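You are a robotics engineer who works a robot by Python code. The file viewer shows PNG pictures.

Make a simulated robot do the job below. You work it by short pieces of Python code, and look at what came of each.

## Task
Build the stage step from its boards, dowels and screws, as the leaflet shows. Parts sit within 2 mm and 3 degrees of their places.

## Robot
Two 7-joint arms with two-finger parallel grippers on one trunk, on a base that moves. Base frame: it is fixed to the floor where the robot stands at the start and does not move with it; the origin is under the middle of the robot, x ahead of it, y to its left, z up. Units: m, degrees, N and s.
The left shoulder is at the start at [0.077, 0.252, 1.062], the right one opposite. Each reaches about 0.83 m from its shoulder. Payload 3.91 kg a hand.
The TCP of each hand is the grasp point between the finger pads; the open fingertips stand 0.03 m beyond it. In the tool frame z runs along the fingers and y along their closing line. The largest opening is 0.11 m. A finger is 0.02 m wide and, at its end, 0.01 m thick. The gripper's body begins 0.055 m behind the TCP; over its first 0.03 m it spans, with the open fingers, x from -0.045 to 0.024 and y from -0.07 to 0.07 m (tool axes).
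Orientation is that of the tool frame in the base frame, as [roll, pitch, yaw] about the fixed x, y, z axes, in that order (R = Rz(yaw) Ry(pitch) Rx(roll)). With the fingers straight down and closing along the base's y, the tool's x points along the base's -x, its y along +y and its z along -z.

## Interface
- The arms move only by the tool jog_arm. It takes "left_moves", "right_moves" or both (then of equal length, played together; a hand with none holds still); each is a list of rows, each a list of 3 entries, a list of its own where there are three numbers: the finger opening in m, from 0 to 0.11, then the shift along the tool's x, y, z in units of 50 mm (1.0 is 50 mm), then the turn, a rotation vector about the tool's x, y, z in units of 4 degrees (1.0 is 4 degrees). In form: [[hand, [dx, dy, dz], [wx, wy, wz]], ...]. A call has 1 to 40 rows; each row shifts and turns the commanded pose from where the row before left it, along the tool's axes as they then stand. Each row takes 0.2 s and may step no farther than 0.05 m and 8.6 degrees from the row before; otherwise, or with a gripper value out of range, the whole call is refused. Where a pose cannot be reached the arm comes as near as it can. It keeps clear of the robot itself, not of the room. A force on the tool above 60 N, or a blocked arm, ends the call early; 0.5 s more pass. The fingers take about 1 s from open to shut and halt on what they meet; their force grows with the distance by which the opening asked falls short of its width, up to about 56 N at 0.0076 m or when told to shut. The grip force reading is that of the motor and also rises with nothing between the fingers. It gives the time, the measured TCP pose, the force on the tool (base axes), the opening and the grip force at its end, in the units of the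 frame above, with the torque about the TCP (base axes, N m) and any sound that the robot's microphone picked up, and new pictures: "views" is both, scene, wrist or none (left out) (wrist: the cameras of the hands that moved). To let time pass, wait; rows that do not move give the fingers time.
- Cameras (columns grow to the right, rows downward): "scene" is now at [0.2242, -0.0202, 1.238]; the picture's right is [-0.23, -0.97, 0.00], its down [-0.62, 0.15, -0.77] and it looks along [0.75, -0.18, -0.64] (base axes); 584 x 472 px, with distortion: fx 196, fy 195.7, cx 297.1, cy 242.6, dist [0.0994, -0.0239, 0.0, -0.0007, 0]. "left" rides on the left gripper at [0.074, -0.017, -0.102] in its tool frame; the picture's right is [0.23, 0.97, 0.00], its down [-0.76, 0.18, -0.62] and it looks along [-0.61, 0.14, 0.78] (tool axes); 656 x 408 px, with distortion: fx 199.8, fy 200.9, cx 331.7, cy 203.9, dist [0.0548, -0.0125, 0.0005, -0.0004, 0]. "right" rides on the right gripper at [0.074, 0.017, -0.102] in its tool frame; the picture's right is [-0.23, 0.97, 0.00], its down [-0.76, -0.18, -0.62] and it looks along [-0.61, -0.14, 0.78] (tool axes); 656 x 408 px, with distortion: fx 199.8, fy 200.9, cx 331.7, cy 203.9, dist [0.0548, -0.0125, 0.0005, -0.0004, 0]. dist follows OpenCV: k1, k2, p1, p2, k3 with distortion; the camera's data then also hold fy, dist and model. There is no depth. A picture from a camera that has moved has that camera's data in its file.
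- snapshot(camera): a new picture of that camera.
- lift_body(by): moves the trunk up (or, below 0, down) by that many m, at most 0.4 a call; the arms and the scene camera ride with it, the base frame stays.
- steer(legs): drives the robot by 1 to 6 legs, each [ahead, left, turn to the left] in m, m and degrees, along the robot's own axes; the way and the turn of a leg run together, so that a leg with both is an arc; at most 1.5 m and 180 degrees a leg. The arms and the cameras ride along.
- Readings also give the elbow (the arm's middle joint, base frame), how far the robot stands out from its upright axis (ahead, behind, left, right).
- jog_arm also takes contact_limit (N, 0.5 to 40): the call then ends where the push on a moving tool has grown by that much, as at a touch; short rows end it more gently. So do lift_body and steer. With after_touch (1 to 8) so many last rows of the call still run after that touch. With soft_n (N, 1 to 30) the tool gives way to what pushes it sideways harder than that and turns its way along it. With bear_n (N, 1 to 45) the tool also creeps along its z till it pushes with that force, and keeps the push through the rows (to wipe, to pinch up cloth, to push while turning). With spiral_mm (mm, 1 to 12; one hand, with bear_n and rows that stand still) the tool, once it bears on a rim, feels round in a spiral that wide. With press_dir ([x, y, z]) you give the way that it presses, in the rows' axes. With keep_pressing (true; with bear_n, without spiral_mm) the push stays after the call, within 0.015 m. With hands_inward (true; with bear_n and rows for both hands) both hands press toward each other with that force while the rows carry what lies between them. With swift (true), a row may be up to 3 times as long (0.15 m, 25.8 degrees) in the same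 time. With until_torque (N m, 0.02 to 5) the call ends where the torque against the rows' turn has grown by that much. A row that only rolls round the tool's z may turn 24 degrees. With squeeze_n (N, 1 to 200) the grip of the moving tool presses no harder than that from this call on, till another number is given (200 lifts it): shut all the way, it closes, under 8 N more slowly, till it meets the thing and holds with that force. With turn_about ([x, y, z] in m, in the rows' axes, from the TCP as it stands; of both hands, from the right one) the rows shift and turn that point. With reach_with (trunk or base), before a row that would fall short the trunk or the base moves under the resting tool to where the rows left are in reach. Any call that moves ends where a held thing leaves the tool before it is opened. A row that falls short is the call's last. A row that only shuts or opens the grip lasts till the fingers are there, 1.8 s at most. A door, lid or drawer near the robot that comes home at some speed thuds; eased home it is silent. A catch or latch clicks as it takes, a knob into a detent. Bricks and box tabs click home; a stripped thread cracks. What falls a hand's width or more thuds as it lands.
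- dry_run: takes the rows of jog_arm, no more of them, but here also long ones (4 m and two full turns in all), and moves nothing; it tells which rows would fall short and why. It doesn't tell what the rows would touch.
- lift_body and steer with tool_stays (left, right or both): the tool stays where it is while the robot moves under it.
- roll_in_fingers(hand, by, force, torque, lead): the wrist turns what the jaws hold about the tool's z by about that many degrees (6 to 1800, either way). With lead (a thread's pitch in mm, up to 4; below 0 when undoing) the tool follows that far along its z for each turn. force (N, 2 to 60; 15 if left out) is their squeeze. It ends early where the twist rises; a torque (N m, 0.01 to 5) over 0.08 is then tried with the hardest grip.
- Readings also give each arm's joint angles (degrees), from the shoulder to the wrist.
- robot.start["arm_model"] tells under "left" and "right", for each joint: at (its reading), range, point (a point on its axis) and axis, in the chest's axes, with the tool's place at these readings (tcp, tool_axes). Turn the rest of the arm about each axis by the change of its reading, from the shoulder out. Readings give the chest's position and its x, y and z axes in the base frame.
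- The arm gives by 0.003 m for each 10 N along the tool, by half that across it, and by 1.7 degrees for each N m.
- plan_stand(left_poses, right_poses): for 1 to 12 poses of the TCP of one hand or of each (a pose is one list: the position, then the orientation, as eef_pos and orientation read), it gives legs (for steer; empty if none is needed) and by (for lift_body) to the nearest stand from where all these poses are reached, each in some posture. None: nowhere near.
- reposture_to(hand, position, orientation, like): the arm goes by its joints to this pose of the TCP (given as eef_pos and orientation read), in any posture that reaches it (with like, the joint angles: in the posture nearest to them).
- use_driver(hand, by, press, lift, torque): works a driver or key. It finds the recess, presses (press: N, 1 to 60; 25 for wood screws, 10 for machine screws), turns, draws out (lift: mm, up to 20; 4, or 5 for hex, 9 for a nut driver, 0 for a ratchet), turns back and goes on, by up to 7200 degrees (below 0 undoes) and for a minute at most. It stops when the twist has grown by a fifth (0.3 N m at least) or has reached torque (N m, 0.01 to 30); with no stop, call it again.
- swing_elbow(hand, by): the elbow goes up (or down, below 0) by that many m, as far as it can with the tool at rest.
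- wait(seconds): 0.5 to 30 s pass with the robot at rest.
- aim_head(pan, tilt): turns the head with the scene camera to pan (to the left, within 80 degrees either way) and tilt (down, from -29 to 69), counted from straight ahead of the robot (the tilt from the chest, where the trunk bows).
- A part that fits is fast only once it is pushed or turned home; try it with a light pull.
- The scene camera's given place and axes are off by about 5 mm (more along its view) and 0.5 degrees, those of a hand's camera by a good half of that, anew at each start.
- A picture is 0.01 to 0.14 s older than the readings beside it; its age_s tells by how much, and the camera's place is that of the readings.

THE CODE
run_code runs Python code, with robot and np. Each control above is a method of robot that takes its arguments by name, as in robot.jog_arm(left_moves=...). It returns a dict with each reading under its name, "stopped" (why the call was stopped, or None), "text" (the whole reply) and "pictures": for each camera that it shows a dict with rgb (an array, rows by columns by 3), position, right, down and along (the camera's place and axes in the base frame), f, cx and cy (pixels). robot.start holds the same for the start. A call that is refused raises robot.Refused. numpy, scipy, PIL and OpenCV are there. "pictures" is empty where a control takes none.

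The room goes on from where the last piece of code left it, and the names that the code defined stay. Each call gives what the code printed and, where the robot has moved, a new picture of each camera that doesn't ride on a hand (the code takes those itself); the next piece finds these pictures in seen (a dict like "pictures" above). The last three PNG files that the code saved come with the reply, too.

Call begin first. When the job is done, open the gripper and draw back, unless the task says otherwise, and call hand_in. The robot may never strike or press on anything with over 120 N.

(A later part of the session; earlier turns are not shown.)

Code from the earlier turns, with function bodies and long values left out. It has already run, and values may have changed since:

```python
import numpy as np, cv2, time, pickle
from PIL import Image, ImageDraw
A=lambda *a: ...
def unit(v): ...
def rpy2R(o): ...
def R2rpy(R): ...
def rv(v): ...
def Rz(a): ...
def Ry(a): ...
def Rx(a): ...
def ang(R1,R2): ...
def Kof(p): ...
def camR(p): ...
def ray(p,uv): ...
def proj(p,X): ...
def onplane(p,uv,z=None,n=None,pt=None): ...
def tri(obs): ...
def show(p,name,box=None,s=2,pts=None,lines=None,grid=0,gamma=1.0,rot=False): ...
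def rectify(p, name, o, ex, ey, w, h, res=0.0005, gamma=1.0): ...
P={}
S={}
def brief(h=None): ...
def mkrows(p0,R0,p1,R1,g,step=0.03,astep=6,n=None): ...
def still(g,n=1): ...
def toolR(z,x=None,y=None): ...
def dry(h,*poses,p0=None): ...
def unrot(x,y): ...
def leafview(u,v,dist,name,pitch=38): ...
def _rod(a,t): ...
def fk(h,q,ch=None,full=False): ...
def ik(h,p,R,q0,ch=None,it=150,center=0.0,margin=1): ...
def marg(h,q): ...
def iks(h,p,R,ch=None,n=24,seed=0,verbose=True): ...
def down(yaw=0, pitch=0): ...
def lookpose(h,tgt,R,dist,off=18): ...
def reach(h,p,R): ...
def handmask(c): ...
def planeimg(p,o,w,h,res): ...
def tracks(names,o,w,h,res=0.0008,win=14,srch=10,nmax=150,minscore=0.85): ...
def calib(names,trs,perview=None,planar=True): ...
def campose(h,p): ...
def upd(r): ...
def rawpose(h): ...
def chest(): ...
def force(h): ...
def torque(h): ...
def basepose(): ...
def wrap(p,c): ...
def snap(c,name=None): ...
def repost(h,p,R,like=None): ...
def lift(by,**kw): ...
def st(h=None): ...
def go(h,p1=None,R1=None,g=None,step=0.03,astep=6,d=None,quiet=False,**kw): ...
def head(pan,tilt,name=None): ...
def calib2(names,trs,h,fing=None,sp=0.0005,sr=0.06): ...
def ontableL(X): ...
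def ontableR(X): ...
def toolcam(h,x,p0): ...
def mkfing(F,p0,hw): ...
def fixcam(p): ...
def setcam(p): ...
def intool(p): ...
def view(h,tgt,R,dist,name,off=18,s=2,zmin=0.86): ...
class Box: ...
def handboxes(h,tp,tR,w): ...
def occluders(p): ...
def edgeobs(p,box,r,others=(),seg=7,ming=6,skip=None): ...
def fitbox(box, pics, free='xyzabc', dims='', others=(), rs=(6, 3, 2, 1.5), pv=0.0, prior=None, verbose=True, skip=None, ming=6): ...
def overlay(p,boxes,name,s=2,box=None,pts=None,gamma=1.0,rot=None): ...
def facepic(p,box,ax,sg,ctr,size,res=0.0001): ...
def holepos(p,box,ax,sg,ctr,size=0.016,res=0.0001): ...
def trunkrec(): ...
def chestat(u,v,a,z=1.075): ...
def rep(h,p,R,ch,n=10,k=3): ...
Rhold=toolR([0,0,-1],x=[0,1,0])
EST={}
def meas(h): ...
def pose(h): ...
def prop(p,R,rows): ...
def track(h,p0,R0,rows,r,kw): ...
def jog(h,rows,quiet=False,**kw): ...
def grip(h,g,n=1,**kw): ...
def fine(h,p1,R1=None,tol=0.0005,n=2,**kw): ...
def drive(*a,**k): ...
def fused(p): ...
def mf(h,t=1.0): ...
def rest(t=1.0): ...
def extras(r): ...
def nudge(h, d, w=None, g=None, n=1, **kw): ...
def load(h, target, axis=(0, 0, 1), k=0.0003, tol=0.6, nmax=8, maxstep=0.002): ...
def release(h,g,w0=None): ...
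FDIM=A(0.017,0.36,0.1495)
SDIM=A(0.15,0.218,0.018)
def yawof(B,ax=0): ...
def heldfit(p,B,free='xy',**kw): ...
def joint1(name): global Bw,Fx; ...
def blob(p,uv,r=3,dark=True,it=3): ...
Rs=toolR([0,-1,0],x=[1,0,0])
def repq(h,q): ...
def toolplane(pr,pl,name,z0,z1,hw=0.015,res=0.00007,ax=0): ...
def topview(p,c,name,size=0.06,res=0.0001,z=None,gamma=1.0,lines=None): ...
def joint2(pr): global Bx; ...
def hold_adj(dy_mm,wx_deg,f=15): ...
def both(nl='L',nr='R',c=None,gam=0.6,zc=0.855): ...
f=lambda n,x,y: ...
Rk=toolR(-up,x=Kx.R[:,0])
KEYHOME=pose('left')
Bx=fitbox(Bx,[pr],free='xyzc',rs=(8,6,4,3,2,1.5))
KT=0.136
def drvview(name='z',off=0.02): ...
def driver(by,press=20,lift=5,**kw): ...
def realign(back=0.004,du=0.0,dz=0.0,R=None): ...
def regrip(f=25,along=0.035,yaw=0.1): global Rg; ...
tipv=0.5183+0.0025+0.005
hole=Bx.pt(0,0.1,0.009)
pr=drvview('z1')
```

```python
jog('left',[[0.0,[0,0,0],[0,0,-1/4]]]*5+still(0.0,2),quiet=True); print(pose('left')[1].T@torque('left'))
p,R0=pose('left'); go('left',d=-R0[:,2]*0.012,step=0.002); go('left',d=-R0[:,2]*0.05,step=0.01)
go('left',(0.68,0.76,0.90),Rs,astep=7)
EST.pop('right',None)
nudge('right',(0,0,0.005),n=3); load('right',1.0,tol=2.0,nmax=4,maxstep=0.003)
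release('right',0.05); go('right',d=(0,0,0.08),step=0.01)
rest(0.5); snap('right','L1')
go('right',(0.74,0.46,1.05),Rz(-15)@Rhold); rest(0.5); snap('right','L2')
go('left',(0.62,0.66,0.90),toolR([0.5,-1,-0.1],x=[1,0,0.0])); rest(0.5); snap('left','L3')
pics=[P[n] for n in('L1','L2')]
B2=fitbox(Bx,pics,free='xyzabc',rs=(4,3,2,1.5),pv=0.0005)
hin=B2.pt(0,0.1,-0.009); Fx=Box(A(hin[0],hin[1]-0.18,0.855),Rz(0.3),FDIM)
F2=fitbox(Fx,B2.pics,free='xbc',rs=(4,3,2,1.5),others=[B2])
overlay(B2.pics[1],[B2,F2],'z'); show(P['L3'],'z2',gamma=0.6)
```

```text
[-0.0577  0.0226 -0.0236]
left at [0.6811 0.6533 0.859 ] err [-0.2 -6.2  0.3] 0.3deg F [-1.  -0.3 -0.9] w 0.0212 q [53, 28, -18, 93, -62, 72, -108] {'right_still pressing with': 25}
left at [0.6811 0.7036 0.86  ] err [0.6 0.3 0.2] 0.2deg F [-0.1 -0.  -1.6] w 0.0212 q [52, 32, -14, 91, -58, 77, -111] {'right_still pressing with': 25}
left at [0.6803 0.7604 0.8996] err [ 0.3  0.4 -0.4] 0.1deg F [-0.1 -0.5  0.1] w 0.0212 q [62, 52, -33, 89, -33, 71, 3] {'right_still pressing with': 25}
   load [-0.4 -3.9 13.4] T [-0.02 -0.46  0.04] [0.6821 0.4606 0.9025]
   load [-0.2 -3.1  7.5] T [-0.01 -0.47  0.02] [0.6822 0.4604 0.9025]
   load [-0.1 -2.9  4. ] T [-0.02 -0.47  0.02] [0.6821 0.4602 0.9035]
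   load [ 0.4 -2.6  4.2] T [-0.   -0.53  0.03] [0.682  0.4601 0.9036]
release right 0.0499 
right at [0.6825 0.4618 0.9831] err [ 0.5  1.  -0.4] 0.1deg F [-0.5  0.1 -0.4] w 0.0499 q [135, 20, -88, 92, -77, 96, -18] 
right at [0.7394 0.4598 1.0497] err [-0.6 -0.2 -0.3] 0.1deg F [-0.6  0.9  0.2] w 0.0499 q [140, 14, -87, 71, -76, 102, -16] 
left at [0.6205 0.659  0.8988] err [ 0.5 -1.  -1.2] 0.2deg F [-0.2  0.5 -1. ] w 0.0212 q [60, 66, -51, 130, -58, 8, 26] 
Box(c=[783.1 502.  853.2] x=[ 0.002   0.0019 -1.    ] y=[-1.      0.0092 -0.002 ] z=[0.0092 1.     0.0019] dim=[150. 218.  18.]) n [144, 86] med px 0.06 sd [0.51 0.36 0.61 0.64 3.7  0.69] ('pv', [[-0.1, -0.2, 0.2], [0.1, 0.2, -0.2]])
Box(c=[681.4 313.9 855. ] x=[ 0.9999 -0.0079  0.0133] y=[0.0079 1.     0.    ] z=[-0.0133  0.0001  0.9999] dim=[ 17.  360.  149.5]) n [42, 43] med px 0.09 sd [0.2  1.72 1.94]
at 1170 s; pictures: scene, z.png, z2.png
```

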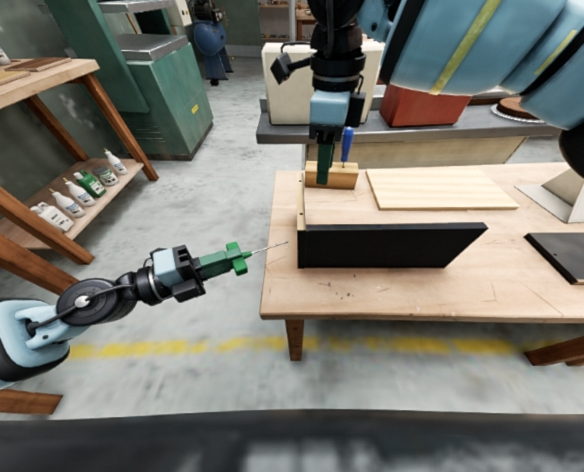

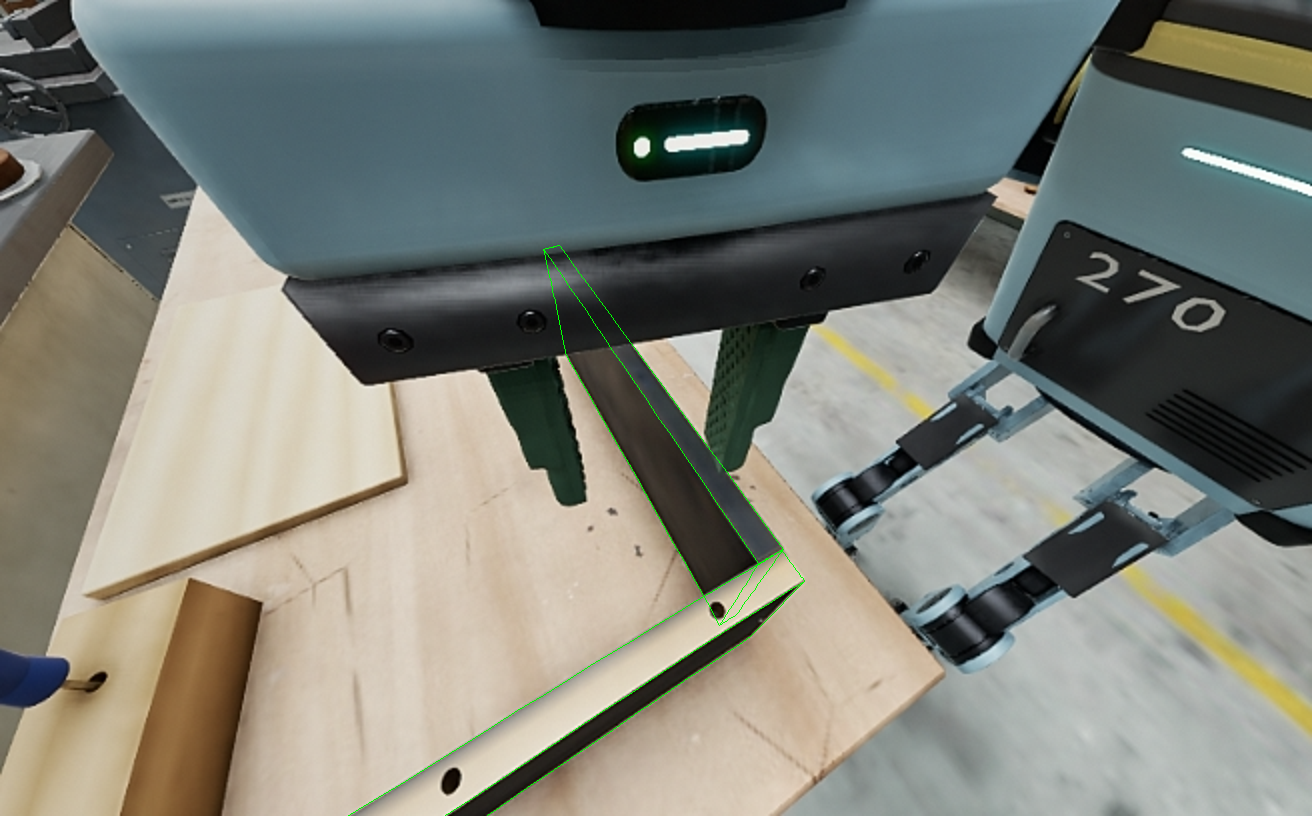

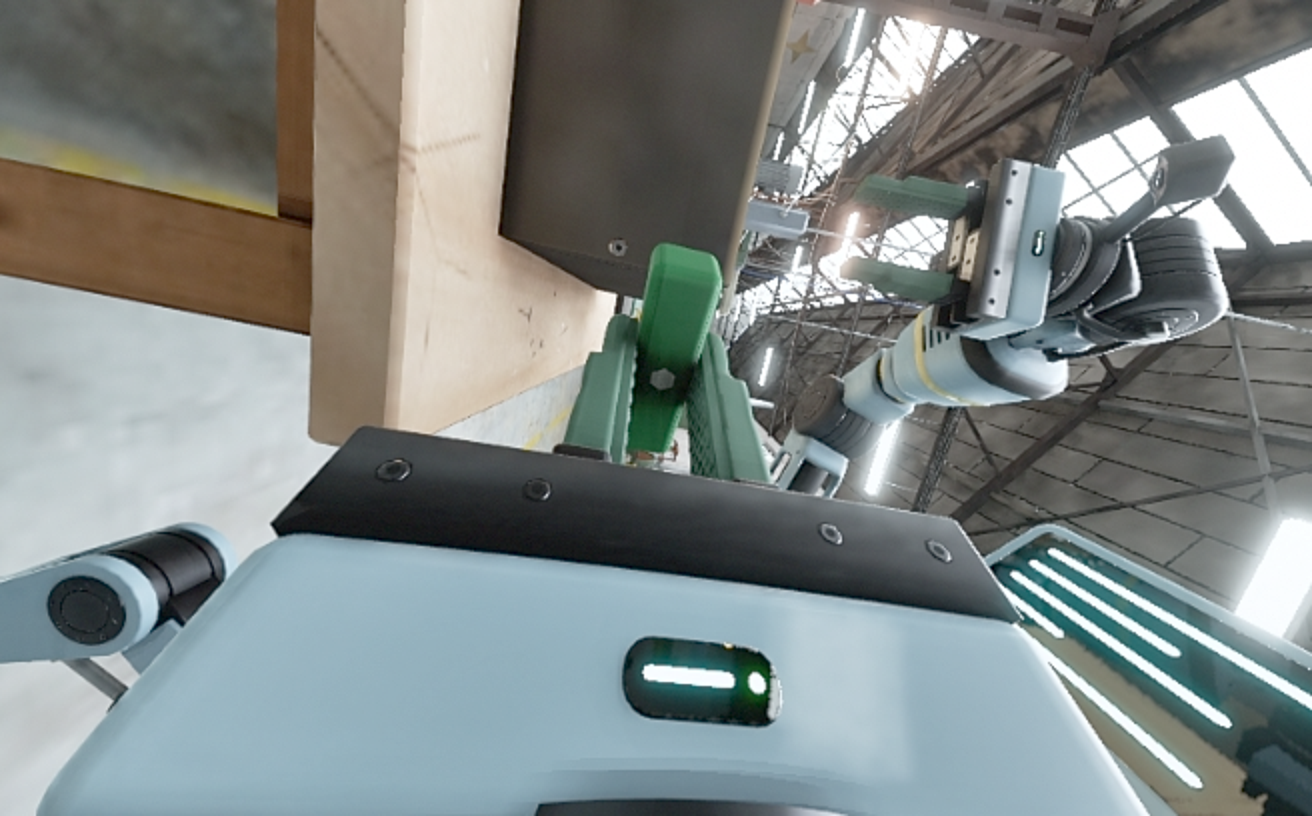

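```python
go('left',(0.68,0.74,0.87),Rs)
Bx=Box(B2.c,Rz(-0.53)@np.array([[0,-1,0],[0,0,1],[-1,0,0.]]),SDIM); Bx.c[2]=0.855
hin=Bx.pt(0,0.1,-0.009); Rg=Rz(-0.45)@Ry(-0.5)@Rhold
go('right',(hin[0]-0.001,hin[1]-0.035,0.98),Rg,g=0.04)
fine('right',A(hin[0]-0.0008,hin[1]-0.035,0.905),Rg,step=0.006,contact_limit=3); rest(0.5)
l=joint2(snap('right'))
if abs(l[1]-0.0006)>0.0004: nudge('right',(l[1]-0.0006,0,0))
grip('right',0.024); grip('right',0.0,squeeze_n=6); grip('right',0.0,squeeze_n=200)
jog('right',still(0.0,12),bear_n=35,keep_pressing=True,quiet=True)
print(mf('right'),torque('right')); joint2(snap('right','D')); st('right')
hole=Bx.pt(0,0.1,0.009)
fine('left',A(hole[0],hole[1]+0.0025+0.005+KT,0.8555),Rs,step=0.008,contact_limit=2,n=3)
pr=drvview('z0')
```

```text
left at [0.6824 0.7421 0.8715] err [2.4 2.1 1.5] 0.2deg F [-0.3 -0.2 -1. ] w 0.0212 q [61, 49, -32, 89, -36, 70, 2] 
right at [0.6808 0.4581 0.98  ] err [-1.2 -0.8  0. ] 0.4deg F [ 1.2 -0.2  0.1] w 0.0399 q [135, 22, -89, 94, -78, 95, -16] 
right fine [0.6823 0.4593 0.905 ] err [0.1 0.4 0. ] 0.44deg F [ 0.3 -0.   0.2] q [128, 22, -92, 96, -85, 89, -16]
hole in holder frame [34.72  0.28 49.5 ] at top 1.07 side yaw 0.53 hole [0.6841 0.5131 0.855 ]
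grip right 0.0236 0.0 F [ 0.4 -1.1 -0.3] T [ 0.01 -0.04  0.01] 
grip right 0.0179 5.2 F [0.  0.3 0.7] T [ 0.02 -0.04 -0.06] 
grip right 0.018 56.0 F [ 0.  -0.7 -0.9] T [-0.    0.16 -0.23] 
[-0.7155 -4.0609 35.33  ] [-0.1915  0.4442 -0.25  ]
hole in holder frame [34.91  0.98 49.48] at top 1.69 side yaw 0.66 hole [0.6836 0.513  0.855 ]
right p [0.6827 0.4606 0.9048] x [ 0.007  1.    -0.003] z [ 0.01  -0.004 -1.   ] F [-0.5 -3.8 34.6] T [-0.19  0.44 -0.25] w 0.0179 gf 55.8 q [128, 21, -92, 95, -85, 89, -16] elb [0.57 0.18 1.09]
left fine [0.6839 0.6569 0.855 ] err [ 0.3  0.4 -0.5] 0.22deg F [-0.1  0.3  0.4] q [63, 41, -38, 92, -42, 60, 5]
wait {'right_still pressing with': 35}
tip [0.6839 0.5209 0.8555] z [ 0.     -1.      0.0035] hole [0.6836 0.513  0.855 ]
at 1191 s; pictures: scene, z.png, z0.png
```

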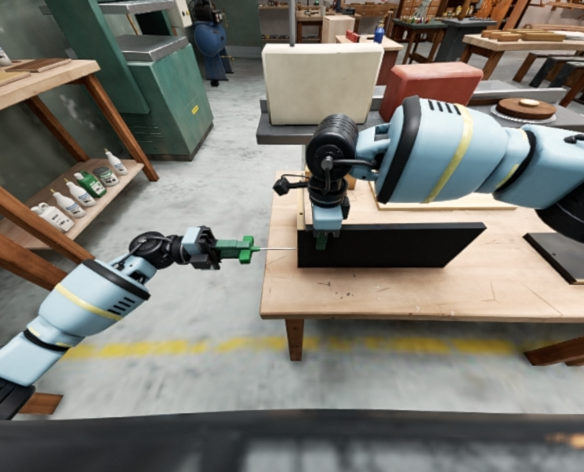

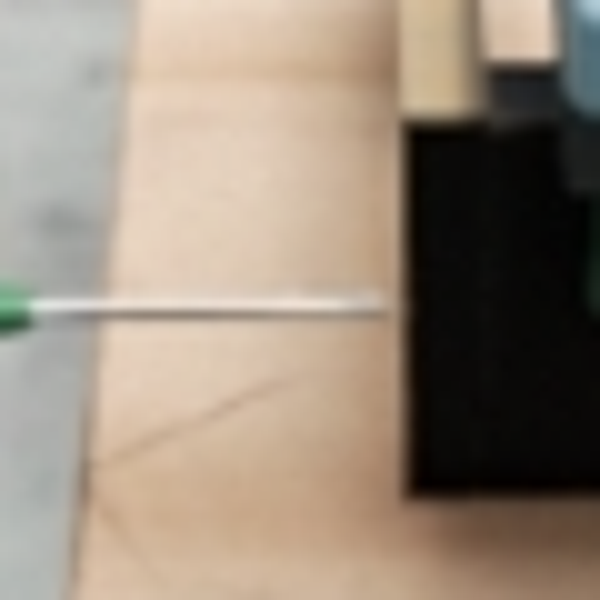

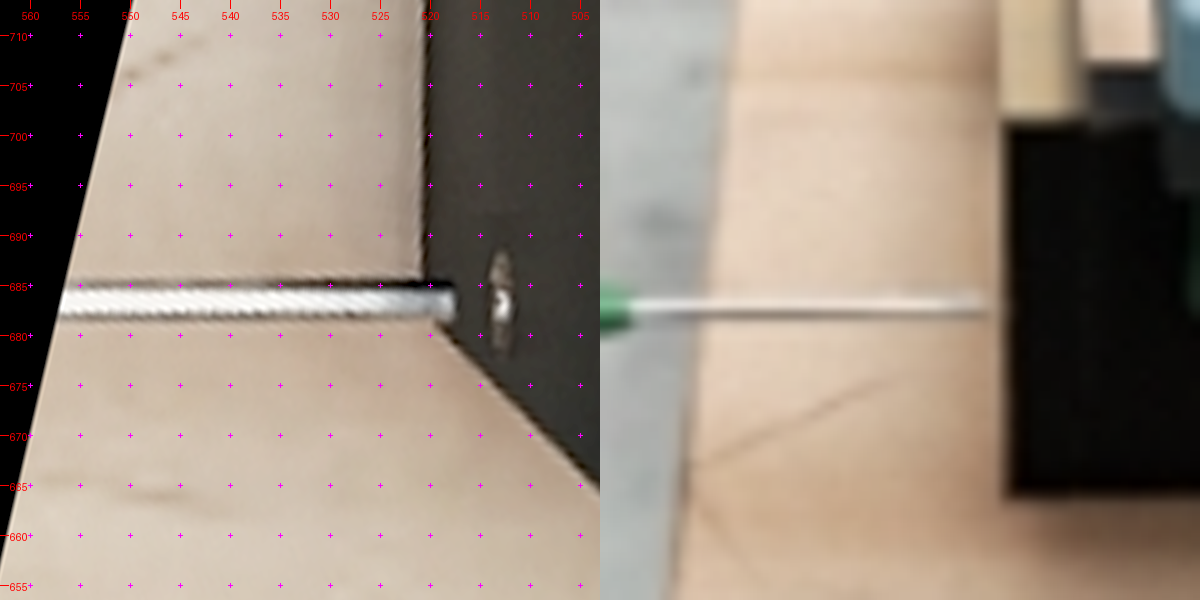

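```python
def rollof(R): return np.degrees(np.arctan2(R[2,0],R[0,0]))
def turn(deg,n=2,f=12,tail=2):
    r=jog('left',[[0.0,[0,0,0],[0,0,deg/n/4]]]*n+still(0.0,tail),bear_n=f,quiet=True)
    p,R=pose('left'); T=R.T@torque('left'); zr=pose('right')[1][:,2]
    e={k:v for k,v in extras(r).items() if 'pressing' not in k}
    print('roll %.1f'%rollof(R),'Tz %.2f'%T[2],'w',S['left_gripper_width'],'depth %.1f'%((hole[1]+0.1385-rawpose('left')[0][1])*1000),'F',np.round(force('left'),1),'| holder tilt %.2f'%np.degrees(zr[0]),np.round(force('right'),1),np.round(torque('right'),2),e or '')
    return T[2]
fine('left',pose('left')[0],Rs@Rz(124),astep=7); 
go('left',d=(0,-0.004,0),step=0.001,contact_limit=3)
turn(0,f=8,tail=6); turn(-3,f=8); turn(-3,f=8)
```

```text
left fine [0.6835 0.6565 0.8549] err [-0.4 -0.4 -0.1] 0.28deg F [ 0.5 -0.6 -0.8] q [54, 28, -18, 92, -62, 73, -108]
left at [0.6833 0.6526 0.8553] err [-0.2  0.1  0.5] 0.1deg F [ 0.6 -0.5 -0.7] w 0.0212 q [54, 28, -18, 93, -62, 72, -108] {'right_still pressing with': 35}
roll 123.9 Tz -0.13 w 0.0212 depth 3.1 F [-0.5  9.5 -1.4] | holder tilt 0.60 [-1.1 -5.8 36.7] [-0.38  0.45 -0.16] 
roll 120.9 Tz 0.02 w 0.0212 depth 3.1 F [ 0.   7.5 -1.2] | holder tilt 0.60 [-0.5 -5.1 37.3] [-0.58  0.95 -0.13] 
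roll 118.0 Tz -0.00 w 0.0212 depth 3.1 F [0.4 6.3 0.1] | holder tilt 0.60 [ 1.2 -2.9 34.4] [-0.24  0.53 -0.23]
at 1201 s; pictures: scene
```

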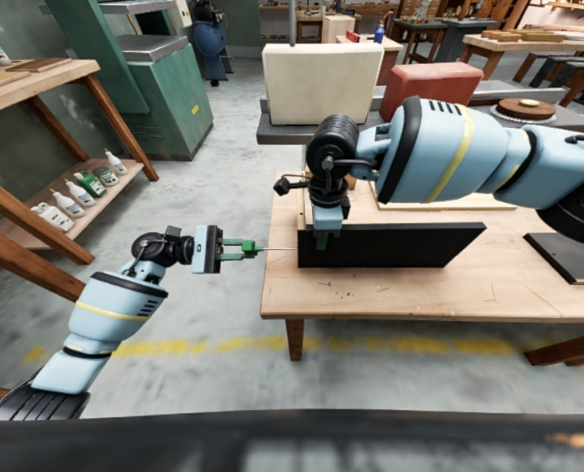

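```python
for i in range(12):
    T=turn(-3)
    if abs(T)>2.3 or S['left_gripper_width']>0.024: break
```

```text
roll 117.0 Tz 1.09 w 0.0212 depth 3.0 F [-0.2 14.4 -2. ] | holder tilt 0.50 [ 0.4 -7.3 33.2] [-0.17  0.46 -0.17] 
roll 115.0 Tz 1.63 w 0.0209 depth 3.1 F [-0.3 13.5 -1.1] | holder tilt 0.50 [-0.2 -6.7 35. ] [-0.16  0.43 -0.15] 
roll 112.0 Tz 1.43 w 0.0209 depth 2.6 F [-0.5  8.8 -2.2] | holder tilt 0.50 [-0.3 -5.7 34.9] [-0.26  0.37 -0.19] 
roll 108.3 Tz 1.33 w 0.0209 depth 2.7 F [-0.8 10.2 -0.7] | holder tilt 0.50 [ 0.9 -5.2 34.8] [-0.18  0.47 -0.16] 
roll 105.1 Tz 1.16 w 0.0211 depth 2.7 F [-0.7 13.6 -1.1] | holder tilt 0.50 [ 0.1 -6.5 35.1] [-0.23  0.47 -0.16] 
roll 101.9 Tz 1.02 w 0.0211 depth 2.7 F [-1.1 13.4 -1.7] | holder tilt 0.10 [ 2.4 -6.7 34.6] [-0.16  0.66 -0.12] 
roll 98.8 Tz 1.10 w 0.0211 depth 2.8 F [-0.8 13.9 -0.6] | holder tilt 0.10 [ 2.5 -6.8 34.3] [-0.18  0.66 -0.16] 
roll 96.2 Tz 1.13 w 0.0211 depth 2.8 F [ 0.3 12.4 -0.1] | holder tilt 0.10 [ 2.5 -6.1 34.1] [-0.19  0.74 -0.11] 
roll 92.8 Tz 1.09 w 0.0211 depth 3.3 F [-1.  11.1 -0.7] | holder tilt 0.10 [ 4.6 -6.4 34.5] [-0.24  0.86 -0.11] 
roll 89.0 Tz 0.67 w 0.0211 depth 2.4 F [-1.  10.3 -0.6] | holder tilt 0.20 [ 2.1 -6.1 34.2] [-0.23  0.77 -0.1 ] 
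roll 86.3 Tz 0.62 w 0.0211 depth 3.0 F [-0.7 12.6 -0.1] | holder tilt 0.20 [ 1.7 -6.7 34.8] [-0.17  0.62 -0.12] 
roll 83.2 Tz 0.64 w 0.0211 depth 1.8 F [-0.4 11.2 -1.2] | holder tilt 0.20 [ 1.9 -6.4 35.7] [-0.19  0.68 -0.15]
at 1214 s; pictures: scene
```

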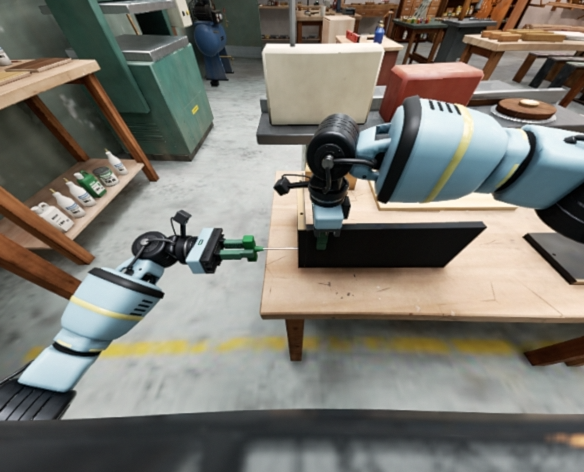

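```python
turn(-10,n=3); turn(5,n=2,f=3)
p,R0=pose('left'); go('left',d=-R0[:,2]*0.008,step=0.002,quiet=True)
def reltilt(name=None):
    pr=snap('right',name); b=fitbox(Bx,[pr],free='xyzbc',rs=(3,2,1.5),verbose=False)
    tR=pr['tR']; sl=np.degrees(np.arcsin(-b.R[2,1])); rel=np.degrees(np.arcsin(tR[:,2]@(-b.R[:,1])))
    top=tR.T@(b.pt(-0.075,0.1,-0.009)-pr['tp'])
    print('side back end up by %.2f deg; front leans %.2f; relative %.2f; top offset %.2f; yaw rel %.2f'%(sl,np.degrees(tR[0,2]),rel,top[1]*1000,np.degrees(np.arcsin(tR[:,0]@b.R[:,1])))); return rel
reltilt()
pr=regrip(f=35,yaw=-0.45); reltilt()
topview(pr,A(0.683,0.495,0.93),'z2',gamma=0.7)
```

```text
roll 73.3 Tz 0.66 w 0.0211 depth 1.8 F [-1.7 13.6 -1.4] | holder tilt 0.20 [ 2.7 -7.  34.4] [-0.17  0.67 -0.08] 
roll 76.7 Tz -0.03 w 0.0211 depth 1.8 F [1.1 2.6 0.2] | holder tilt 0.40 [ 1.7 -4.1 34. ] [-0.17  0.48 -0.17] 
side back end up by 0.26 deg; front leans 0.44; relative 0.18; top offset 0.65; yaw rel -0.07
   load [-0.4 -3.1 24.8] T [-0.19  0.41 -0.01] [0.6836 0.46   0.9051]
   load [-0.6 -2.6 19.1] T [-0.08  0.14  0.  ] [0.6837 0.4601 0.9072]
   load [ 1.  -1.8 13.6] T [-0.11  0.08  0.  ] [0.6834 0.4604 0.9056]
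   load [ 1.5 -0.9  5. ] T [-0.04 -0.11  0.  ] [0.6834 0.4604 0.9078]
release right 0.0317 
hole in holder frame [34.93  1.89 49.05] at top 2.52 side yaw 0.40 hole [0.6846 0.5121 0.855 ]
right fine [0.6844 0.4593 0.9044] err [ 0.   0.2 -0.6] 0.18deg F [ 0.2 -0.2 -0.1] q [128, 22, -92, 95, -85, 89, -16]
hole in holder frame [34.87 -0.14 48.19] at top -0.12 side yaw 0.38 hole [0.6846 0.5121 0.855 ]
grip right 0.0238 0.1 F [ 0.4  0.4 -0.5] T [ 0.   -0.01  0.  ] 
grip right 0.0179 6.0 F [-0.4 -1.3  0.1] T [-0.01 -0.    0.01] 
grip right 0.0179 55.7 F [-0.7  0.1 -0.8] T [-0.   -0.02 -0.01] 
[-0.9296 -3.7898 35.53  ] [-0.2237  0.2682 -0.02  ]
hole in holder frame [35.91  0.78 48.47] at top 1.03 side yaw 0.35 hole [0.6849 0.5132 0.855 ]
right p [0.6841 0.4598 0.9037] x [0.007 1.    0.003] z [ 0.004  0.003 -1.   ] F [-1.6 -3.3 35.1] T [-0.22  0.27 -0.02] w 0.0178 gf 56.0 q [127, 22, -92, 95, -85, 90, -17] elb [0.57 0.17 1.09]
side back end up by 0.24 deg; front leans 0.19; relative -0.05; top offset 0.25; yaw rel -0.16
at 1234 s; pictures: scene, z2.png
```

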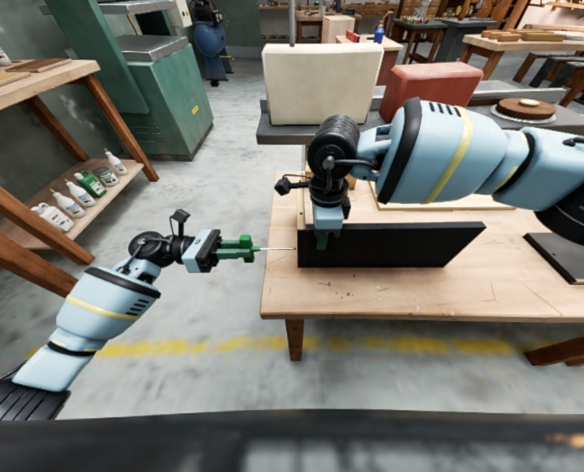

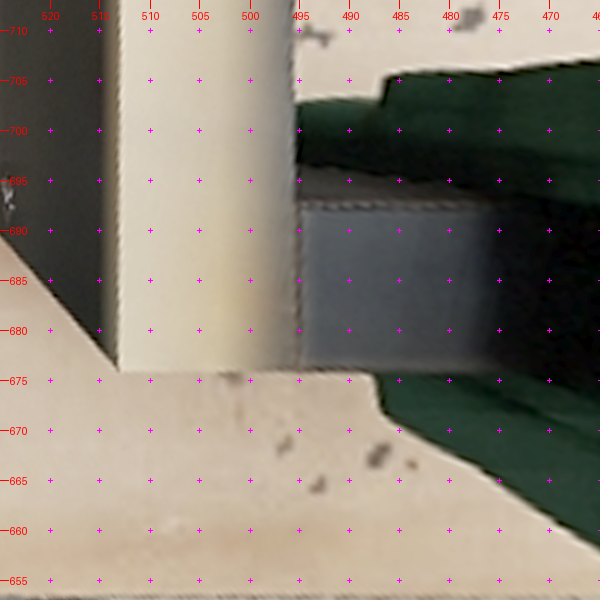

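```python
hold_adj(0.8,0.35,35); reltilt()
hole=Bx.pt(0,0.1,0.009); p,R0=pose('left')
Rr=Rs@Rz(rollof(R0)); fine('left',A(hole[0]-0.0003,p[1],0.8552),Rr)
go('left',d=(0,-0.006,0),step=0.001,contact_limit=3)
turn(0,f=8,tail=6)
for i in range(4):
    T=turn(4); reltilt()
```

```text
[-3.779  -3.9824 35.17  ] [-0.215   0.1666  0.01  ]
hole in holder frame [35.67  0.67 48.84] at top 0.67 side yaw 0.41 hole [0.6849 0.5134 0.855 ]
side back end up by 0.23 deg; front leans -0.00; relative -0.24; top offset -0.01; yaw rel -0.12
left fine [0.6845 0.6556 0.8548] err [-0.1 -0.  -0.4] 0.13deg F [ 0.7  0.3 -0.3] q [56, 33, -24, 92, -55, 68, -65]
left at [0.6846 0.6499 0.8552] err [0.1 0.3 0.4] 0.3deg F [ 0.6 -0.5  1.3] w 0.0208 q [57, 32, -25, 92, -56, 67, -64] {'right_still pressing with': 35}
roll 76.9 Tz -0.01 w 0.0208 depth 3.8 F [ 0.   8.9 -0.5] | holder tilt 0.00 [-3.4 -5.7 36. ] [-0.13  0.12  0.02] 
roll 80.3 Tz -0.28 w 0.0208 depth 4.0 F [-0.3 12.   1. ] | holder tilt 0.10 [-5.  -7.3 34.2] [-0.13  0.13  0.04] 
side back end up by 0.28 deg; front leans 0.08; relative -0.19; top offset 0.06; yaw rel -0.15
roll 83.6 Tz -0.63 w 0.0208 depth 4.0 F [ 0.3 12.   0.5] | holder tilt 0.30 [-5.4 -7.5 35.1] [-0.22 -0.    0.07] 
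side back end up by 0.22 deg; front leans 0.28; relative 0.05; top offset 0.34; yaw rel -0.13
roll 87.9 Tz -0.58 w 0.0208 depth 5.7 F [ 0.1 12.4  0.3] | holder tilt 0.40 [-5.  -8.2 34.7] [-0.12 -0.04 -0.05] 
side back end up by 0.27 deg; front leans 0.35; relative 0.08; top offset 0.41; yaw rel -0.15
roll 91.7 Tz -0.59 w 0.0208 depth 4.0 F [-0.5  9.5 -0.5] | holder tilt 0.40 [-5.2 -6.4 35.4] [-0.12  0.07 -0.08] 
side back end up by 0.29 deg; front leans 0.36; relative 0.07; top offset 0.43; yaw rel -0.17
at 1246 s; pictures: scene
```

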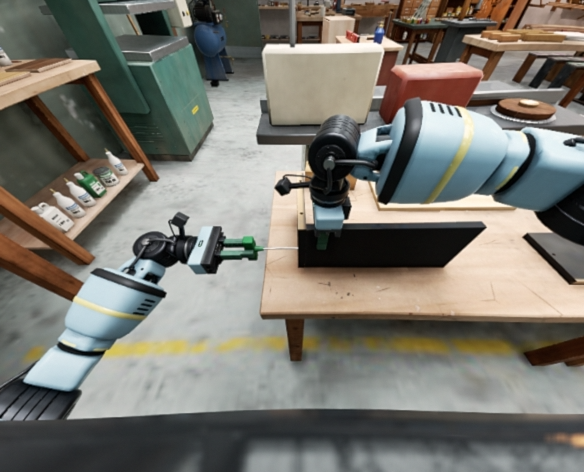

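```python
hold_adj(1.0,0.6,35); reltilt()
for i in range(3):
    T=turn(3); reltilt()
    if abs(T)>0.9: break
```

```text
[-5.8157 -6.5423 35.32  ] [-0.1729 -0.0502 -0.02  ]
hole in holder frame [35.88  0.61 48.93] at top 0.77 side yaw 0.39 hole [0.6851 0.5124 0.855 ]
side back end up by 0.19 deg; front leans 0.12; relative -0.07; top offset 0.14; yaw rel -0.10
roll 94.6 Tz -0.66 w 0.0208 depth 4.9 F [-0.3 13.7  0.3] | holder tilt 0.20 [-6.  -8.  33.7] [-0.1  -0.15  0.02] 
side back end up by 0.20 deg; front leans 0.13; relative -0.06; top offset 0.17; yaw rel -0.12
roll 97.5 Tz -0.65 w 0.0208 depth 4.9 F [-0.4 10.2  0.1] | holder tilt 0.20 [-6.  -6.4 36. ] [-0.17 -0.19  0.02] 
side back end up by 0.22 deg; front leans 0.13; relative -0.09; top offset 0.16; yaw rel -0.13
roll 100.1 Tz -0.83 w 0.0208 depth 4.7 F [ 0.4 12.6  1.6] | holder tilt 0.30 [-6.  -6.5 35.2] [-0.14 -0.18  0.04] 
side back end up by 0.24 deg; front leans 0.22; relative -0.02; top offset 0.26; yaw rel -0.14
at 1252 s; pictures: scene
```

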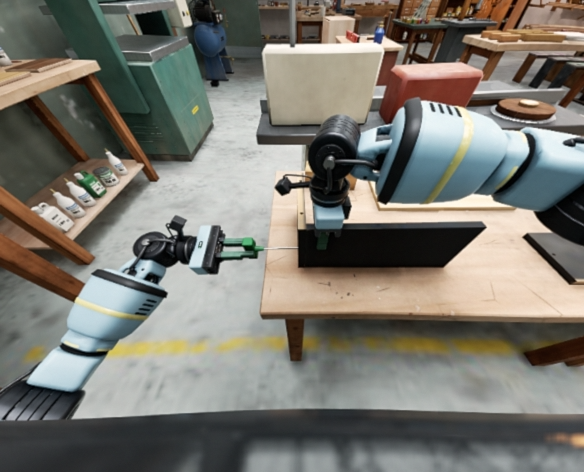

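```python
hold_adj(0.5,0.35,35); reltilt()
for i in range(10):
    T=turn(3); reltilt()
    if abs(T)>1.75 or S['left_gripper_width']>0.0225: break
```

```text
[ -9.451  -10.0873  35.26  ] [-0.1827 -0.303   0.04  ]
hole in holder frame [35.56  0.47 49.45] at top 0.40 side yaw 0.31 hole [0.6848 0.5122 0.855 ]
side back end up by 0.24 deg; front leans -0.05; relative -0.29; top offset -0.06; yaw rel -0.14
roll 103.4 Tz -1.00 w 0.0208 depth 4.8 F [ 1.9 10.2 -0.7] | holder tilt 0.00 [-9.3 -9.4 36.1] [-0.13 -0.4   0.  ] 
side back end up by 0.29 deg; front leans 0.03; relative -0.27; top offset -0.01; yaw rel -0.16
roll 106.1 Tz -1.00 w 0.0208 depth 4.8 F [ 1.4 12.8  0.5] | holder tilt 0.00 [-10.3  -8.6  35.1] [-0.07 -0.48  0.02] 
side back end up by 0.27 deg; front leans 0.03; relative -0.23; top offset 0.03; yaw rel -0.14
roll 108.9 Tz -1.08 w 0.0208 depth 4.8 F [ 1.8 13.4  1. ] | holder tilt 0.00 [-9.5 -9.7 35.4] [-0.1  -0.35  0.02] 
side back end up by 0.24 deg; front leans 0.04; relative -0.20; top offset 0.04; yaw rel -0.13
roll 111.9 Tz -1.15 w 0.0208 depth 4.8 F [ 0.7 13.2  0.3] | holder tilt 0.00 [-9.  -8.9 34.5] [-0.11 -0.4   0.06] 
side back end up by 0.23 deg; front leans 0.04; relative -0.20; top offset 0.03; yaw rel -0.12
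roll 114.3 Tz -1.18 w 0.0208 depth 3.5 F [ 1.8 11.7  1.2] | holder tilt 0.00 [-8.7 -7.8 35.5] [-0.11 -0.35  0.08] 
side back end up by 0.23 deg; front leans 0.03; relative -0.19; top offset 0.04; yaw rel -0.09
roll 117.1 Tz -1.36 w 0.0208 depth 3.4 F [ 0.8 10.9  1.3] | holder tilt 0.00 [-10.5  -9.   35.1] [-0.02 -0.51  0.05] 
side back end up by 0.22 deg; front leans 0.03; relative -0.19; top offset 0.04; yaw rel -0.06
roll 119.8 Tz -1.51 w 0.0209 depth 3.4 F [ 1.6 12.3  1.7] | holder tilt 0.00 [-8.8 -9.8 35.9] [-0.15 -0.38  0.05] 
side back end up by 0.23 deg; front leans 0.03; relative -0.20; top offset 0.03; yaw rel -0.05
roll 122.6 Tz -1.58 w 0.021 depth 4.9 F [ 1.  12.7  0.2] | holder tilt 0.00 [-10.6  -9.6  35.6] [-0.13 -0.37  0.03] 
side back end up by 0.23 deg; front leans 0.04; relative -0.19; top offset 0.04; yaw rel -0.05
roll 125.2 Tz -1.78 w 0.0211 depth 4.9 F [ 1.  12.5  0.3] | holder tilt 0.00 [ -9.5 -10.2  35.6] [-0.04 -0.39  0.05] 
side back end up by 0.23 deg; front leans 0.04; relative -0.20; top offset 0.03; yaw rel -0.04
at 1263 s; pictures: scene
```

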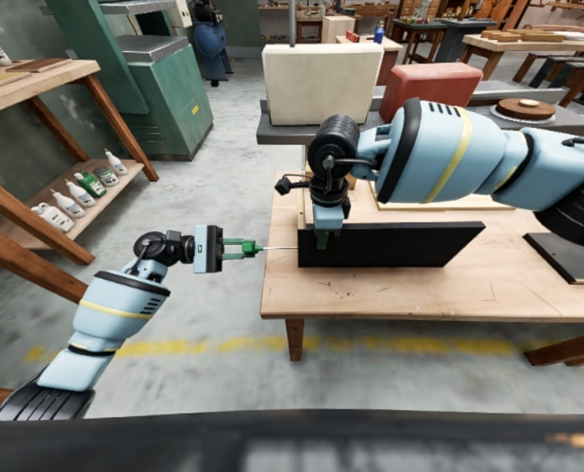

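```python
for i in range(3):
    T=turn(2)
    if abs(T)>2.05 or S['left_gripper_width']>0.0222: break
reltilt()
jog('left',[[0.0,[0,0,0],[0,0,-1/4]]]*6+still(0.0,2),quiet=True); print(pose('left')[1].T@torque('left'))
p,R0=pose('left'); go('left',d=-R0[:,2]*0.016,step=0.002); go('left',d=-R0[:,2]*0.05,step=0.01)
go('left',(0.68,0.76,0.92),Rs,astep=7)
def letgo(h='right'):
    EST.pop(h,None)
    for i in range(6):
        f=mf(h,0.6); T=torque(h); print('   ',np.round(f,1),np.round(T,2))
        if abs(f[2]-2)<2.5 and np.hypot(f[0],f[1])<2.5: break
        nudge(h,A(f[0]*0.00013,f[1]*0.00013,np.clip((f[2]-2)*0.00028,-0.003,0.006)),n=3)
    release(h,0.05)
letgo(); go('right',d=(0,0,0.08),step=0.01)
rest(0.5); snap('right','L1')
go('right',(0.74,0.46,1.05),Rz(-15)@Rhold); rest(0.5); snap('right','L2')
B2=fitbox(Bx,[P['L1'],P['L2']],free='xyzabc',rs=(4,3,2,1.5),pv=0.0005)
hin=B2.pt(0,0.1,-0.009); Fx=Box(A(hin[0],hin[1]-0.18,0.855),Rz(-0.4),FDIM)
F2=fitbox(Fx,B2.pics,free='xbc',rs=(4,3,2,1.5),others=[B2])
```

```text
roll 127.2 Tz -1.85 w 0.0211 depth 5.1 F [ 0.4 12.5 -0.9] | holder tilt 0.00 [-11.8 -13.6  31.8] [ 1.04 -1.45  0.17] 
roll 129.3 Tz -1.89 w 0.0211 depth 5.1 F [ 1.  12.2  1. ] | holder tilt 0.00 [-8.  -9.4 34.7] [ 0.02 -0.36  0.09] 
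roll 131.1 Tz -1.95 w 0.0212 depth 5.3 F [ 2.4 10.1 -0.2] | holder tilt 0.00 [-8.4 -8.7 34.7] [ 0.04 -0.37  0.13] 
side back end up by 0.15 deg; front leans 0.01; relative -0.14; top offset 0.05; yaw rel 0.02
[ 0.0702 -0.0563 -0.0005]
left at [0.6834 0.6575 0.857 ] err [-2.2 -4.8  1.8] 0.6deg F [ 0.6 -0.1 -0.2] w 0.0212 q [54, 28, -17, 92, -62, 74, -113] {'right_still pressing with': 35}
left at [0.683  0.7084 0.8566] err [-0.2  0.9 -0.6] 0.1deg F [-0.3  0.   0.3] w 0.0212 q [54, 32, -13, 89, -58, 79, -115] {'right_still pressing with': 35}
left at [0.6807 0.7599 0.9199] err [ 0.7 -0.1 -0.1] 0.2deg F [ 0.2  1.2 -1.4] w 0.0212 q [65, 54, -33, 92, -32, 70, 6] {'right_still pressing with': 35}
    [-6.4 -5.  34.9] [-0.2  -0.34  0.09]
    [-0.3 -2.3 24.7] [-0.12 -0.22 -0.05]
    [ 3.5  2.1 10.8] [-0.1  -0.38 -0.02]
    [-2.1  1.1  6.9] [-0.06 -0.47 -0.09]
    [-2.3  2.1  3.4] [-0.06 -0.52 -0.08]
    [-1.6  1.7  3.8] [-0.05 -0.49 -0.07]
release right 0.0496 
right at [0.688  0.4581 0.9823] err [ 1.  -1.  -0.9] 1.0deg F [-0.   1.1  0. ] w 0.0496 q [133, 20, -86, 90, -78, 98, -19] 
right at [0.7411 0.4609 1.0505] err [1.1 0.9 0.5] 0.4deg F [0.5 0.5 0. ] w 0.0496 q [139, 13, -85, 70, -77, 104, -16] 
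Box(c=[786.6 502.2 853.6] x=[ 0.0012  0.0011 -1.    ] y=[-1.      0.0077 -0.0012] z=[0.0077 1.     0.0011] dim=[150. 218.  18.]) n [129, 87] med px 0.04 sd [0.49 0.36 0.63 0.63 4.74 0.87] ('pv', [[0.0, 0.1, 0.0], [-0.0, -0.1, -0.0]])
Box(c=[685.6 314.  855. ] x=[ 1.     -0.0046  0.0019] y=[0.0046 1.     0.    ] z=[-0.0019 -0.      1.    ] dim=[ 17.  360.  149.5]) n [44, 44] med px 0.27 sd [0.24 2.01 2.25]
at 1291 s; pictures: scene
```

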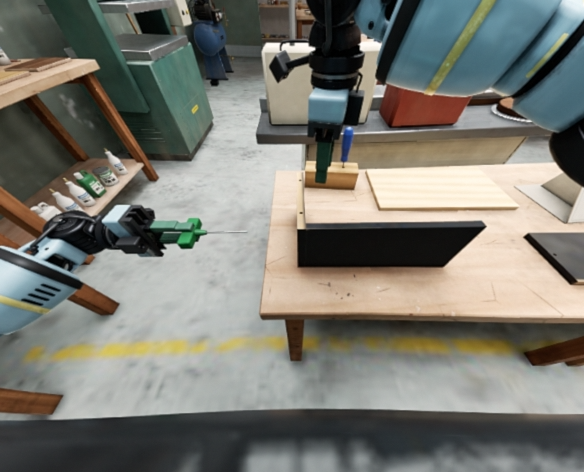

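```python
def tokeystand():
    go('left',(0.70,0.74,1.08),toolR([0,-1,-1],x=[1,0,0])); go('left',(0.70,0.70,1.12),down(180))
    go('right',(0.62,0.25,1.05),Rhold); go('right',(0.52,0.10,1.03),down(-60,10))
    drive(0.20,0.27,0); drive(0.405,0.27,0); st()
tokeystand()
kh=A(1.0735,0.4255,0.851)
for i,(d,yaw) in enumerate([((-0.03,0.03),180),((-0.045,-0.0),-150)]):
    go('left',(kh[0]+d[0],kh[1]+d[1],1.03),Rz(yaw-180)@Rk); rest(0.5); snap('left',f'H{i}')
ims=[]
for n in ['H0','H1']:
    u,v=proj(P[n],kh); ims.append(np.array(show(P[n],'z',(u-50,v-50,u+50,v+50),s=6,pts=[kh],grid=10)))
Image.fromarray(np.hstack(ims)).save('z.png')
```

```text
left at [0.6993 0.741  1.0804] err [-0.7  1.   0.4] 0.4deg F [-0.1  0.7  0.2] w 0.0209 q [112, 50, -48, 93, -62, 92, 50] 
left at [0.6985 0.7002 1.1206] err [-1.5  0.2  0.6] 0.1deg F [-0.5 -0.2 -0.6] w 0.0209 q [147, 32, -84, 84, -70, 111, 58] 
right at [0.6206 0.2495 1.0504] err [ 0.6 -0.5  0.4] 0.2deg F [ 0.   0.3 -0.6] w 0.0496 q [145, 55, -86, 111, -69, 106, -31] 
right at [0.5216 0.0987 1.026 ] err [ 1.6 -1.3 -4. ] 0.4deg F [1.1 0.7 0.3] w 0.0496 q [141, 86, -80, 130, -80, 114, -77] 
drive None [0.1961 0.2662 0.2   ] {}
drive None [0.4068 0.2697 0.4   ] {}
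left p [0.9309 0.4525 1.122 ] x [1.    0.01  0.003] z [ 0.004 -0.005 -1.   ] F [-0.   0.1 -1. ] T [ 0.    0.03 -0.03] w 0.0209 gf 51.3 q [146, 32, -84, 85, -70, 110, 58] elb [0.75 0.68 1.2 ]
right p [ 0.7604 -0.1513  1.0252] x [-0.501  0.848 -0.172] z [ 0.088 -0.148 -0.985] F [0.3 0.2 0.2] T [0.   0.02 0.03] w 0.0496 gf 0.1 q [141, 86, -80, 129, -80, 114, -77] elb [ 0.53 -0.31  1.09]
left at [1.0428 0.4545 1.0293] err [-0.7 -1.  -0.7] 0.3deg F [-0.5  0.9 -0.8] w 0.0209 q [138, 21, -92, 59, -78, 102, 32] 
left at [1.0294 0.4261 1.0307] err [0.9 0.6 0.7] 0.1deg F [-0.  -0.9 -1. ] w 0.0209 q [138, 20, -92, 62, -76, 101, 66]
at 1309 s; pictures: scene, z.png
```

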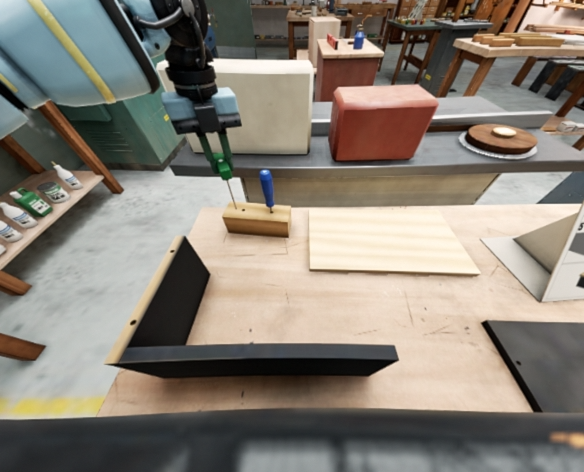

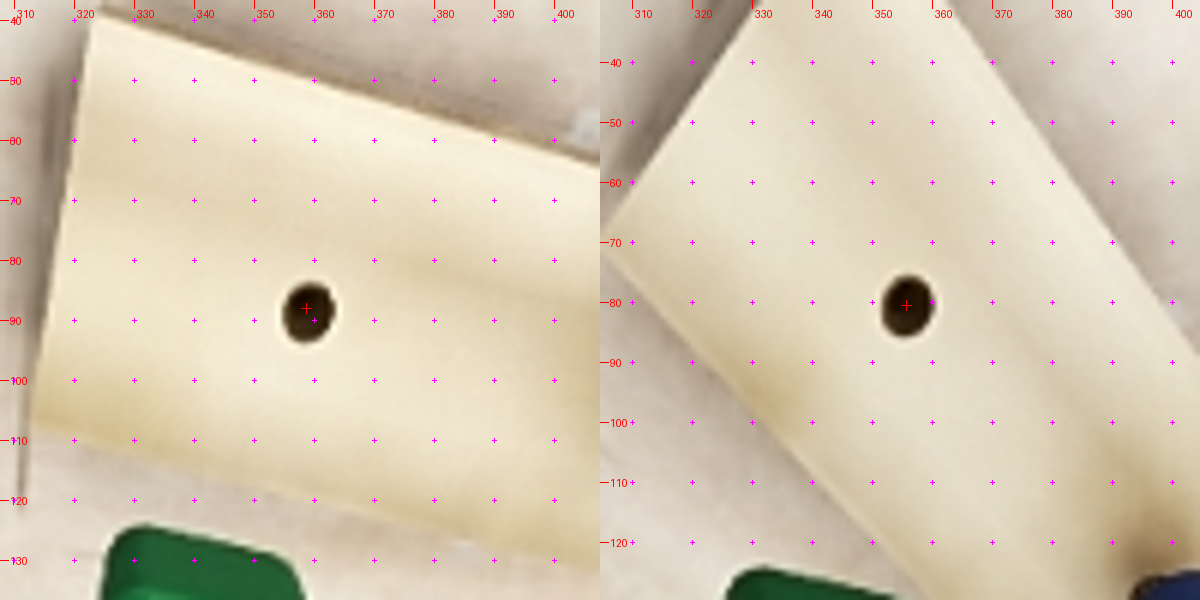

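```python
import inspect
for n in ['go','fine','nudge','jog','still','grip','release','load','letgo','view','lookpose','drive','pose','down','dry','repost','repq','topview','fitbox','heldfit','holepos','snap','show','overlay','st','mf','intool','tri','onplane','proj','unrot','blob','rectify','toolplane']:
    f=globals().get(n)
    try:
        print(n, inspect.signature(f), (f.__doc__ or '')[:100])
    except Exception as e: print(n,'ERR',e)
st()
print(KEYHOME, Rk, KT)
```

```text
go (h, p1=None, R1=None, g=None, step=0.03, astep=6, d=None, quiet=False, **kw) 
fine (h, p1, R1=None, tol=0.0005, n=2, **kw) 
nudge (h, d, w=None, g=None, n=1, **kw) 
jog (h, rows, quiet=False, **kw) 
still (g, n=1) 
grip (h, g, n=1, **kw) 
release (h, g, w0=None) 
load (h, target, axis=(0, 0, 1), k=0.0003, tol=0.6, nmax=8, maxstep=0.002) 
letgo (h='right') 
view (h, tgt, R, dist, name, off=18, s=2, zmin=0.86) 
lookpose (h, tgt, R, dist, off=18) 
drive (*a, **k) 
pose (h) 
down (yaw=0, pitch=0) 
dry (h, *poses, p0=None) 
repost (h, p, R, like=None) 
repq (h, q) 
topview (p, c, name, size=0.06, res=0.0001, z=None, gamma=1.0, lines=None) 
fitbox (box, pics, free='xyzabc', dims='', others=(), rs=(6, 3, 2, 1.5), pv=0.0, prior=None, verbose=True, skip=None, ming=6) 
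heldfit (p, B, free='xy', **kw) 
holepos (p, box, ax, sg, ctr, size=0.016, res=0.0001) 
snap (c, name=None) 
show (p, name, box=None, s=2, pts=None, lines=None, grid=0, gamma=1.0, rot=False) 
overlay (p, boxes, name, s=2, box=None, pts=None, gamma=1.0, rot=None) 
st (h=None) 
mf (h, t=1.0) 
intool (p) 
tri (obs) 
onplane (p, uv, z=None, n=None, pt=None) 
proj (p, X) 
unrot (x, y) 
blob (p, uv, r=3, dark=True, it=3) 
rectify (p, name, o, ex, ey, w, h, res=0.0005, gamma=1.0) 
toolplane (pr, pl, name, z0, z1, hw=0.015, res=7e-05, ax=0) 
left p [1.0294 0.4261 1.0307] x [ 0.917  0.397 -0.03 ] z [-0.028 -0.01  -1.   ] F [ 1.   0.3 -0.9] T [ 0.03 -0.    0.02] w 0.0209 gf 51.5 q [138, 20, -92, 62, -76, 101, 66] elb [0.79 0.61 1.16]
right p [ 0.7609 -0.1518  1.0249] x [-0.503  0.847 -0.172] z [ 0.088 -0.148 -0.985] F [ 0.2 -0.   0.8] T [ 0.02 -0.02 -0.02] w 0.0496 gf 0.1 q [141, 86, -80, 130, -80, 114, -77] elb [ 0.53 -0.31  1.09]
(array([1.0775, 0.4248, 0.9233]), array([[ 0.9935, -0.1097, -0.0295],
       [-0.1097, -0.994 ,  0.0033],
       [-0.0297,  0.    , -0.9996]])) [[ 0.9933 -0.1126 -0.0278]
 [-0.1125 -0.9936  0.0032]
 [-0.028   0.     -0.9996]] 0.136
at 1309 s; pictures: none, as the robot has not moved
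```

```python
p=snap('left','k0'); show(p,'k0.png',s=2,rot=True,pts=[kh])
print(kh)
```

```text
[1.0735 0.4255 0.851 ]
at 1309 s; pictures: k0.png.png
```

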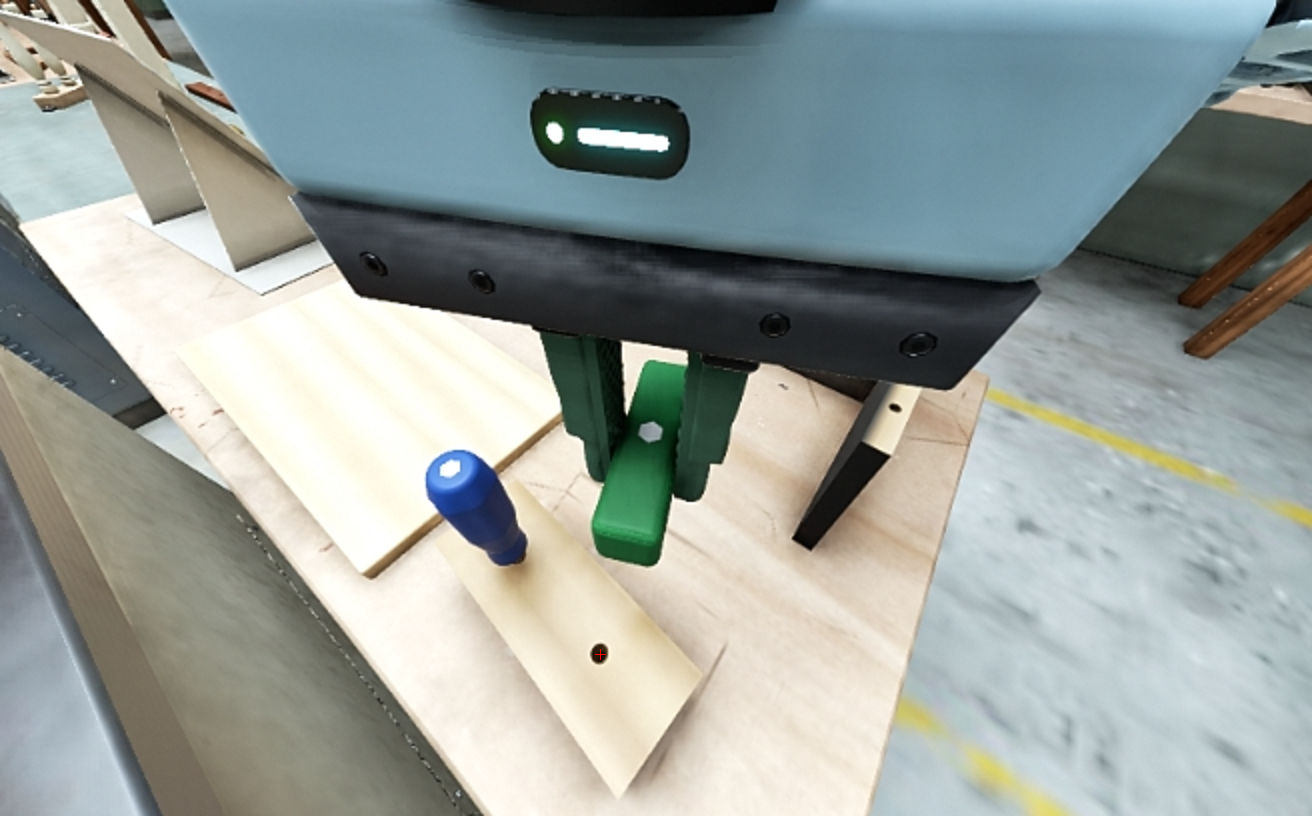

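```python
Rk0=toolR([0,0,-1],x=[0.9936,-0.1126,0])
print(dry('left',(A([1.0735,0.4255,1.005]),Rk0),(A([1.0735,0.4255,0.925]),Rk0)))
go('left',A([1.0735,0.4255,1.005]),Rk0,step=0.015,astep=4)
st('left')
p=snap('left','k1'); tp,tR=pose('left'); show(p,'k1',s=2,rot=True,pts=[kh,tp+tR[:,2]*0.137])
```

```text
5 every row is in reach
{'stopped': None, 'text': 'every row is in reach', 'every row is in reach': '', 'pictures': {}}
left at [1.0738 0.4265 1.0044] err [ 0.3  1.  -0.6] 0.4deg F [-0.8  0.2 -0.4] w 0.0209 q [135, 13, -92, 47, -81, 99, 28] 
left p [1.0738 0.4265 1.0044] x [ 0.994 -0.106  0.002] z [ 0.002 -0.002 -1.   ] F [-0.8  0.2 -0.4] T [ 0.02 -0.02 -0.02] w 0.0209 gf 51.1 q [135, 13, -92, 47, -81, 99, 28] elb [0.8  0.57 1.14]
at 1311 s; pictures: scene, k1.png
```

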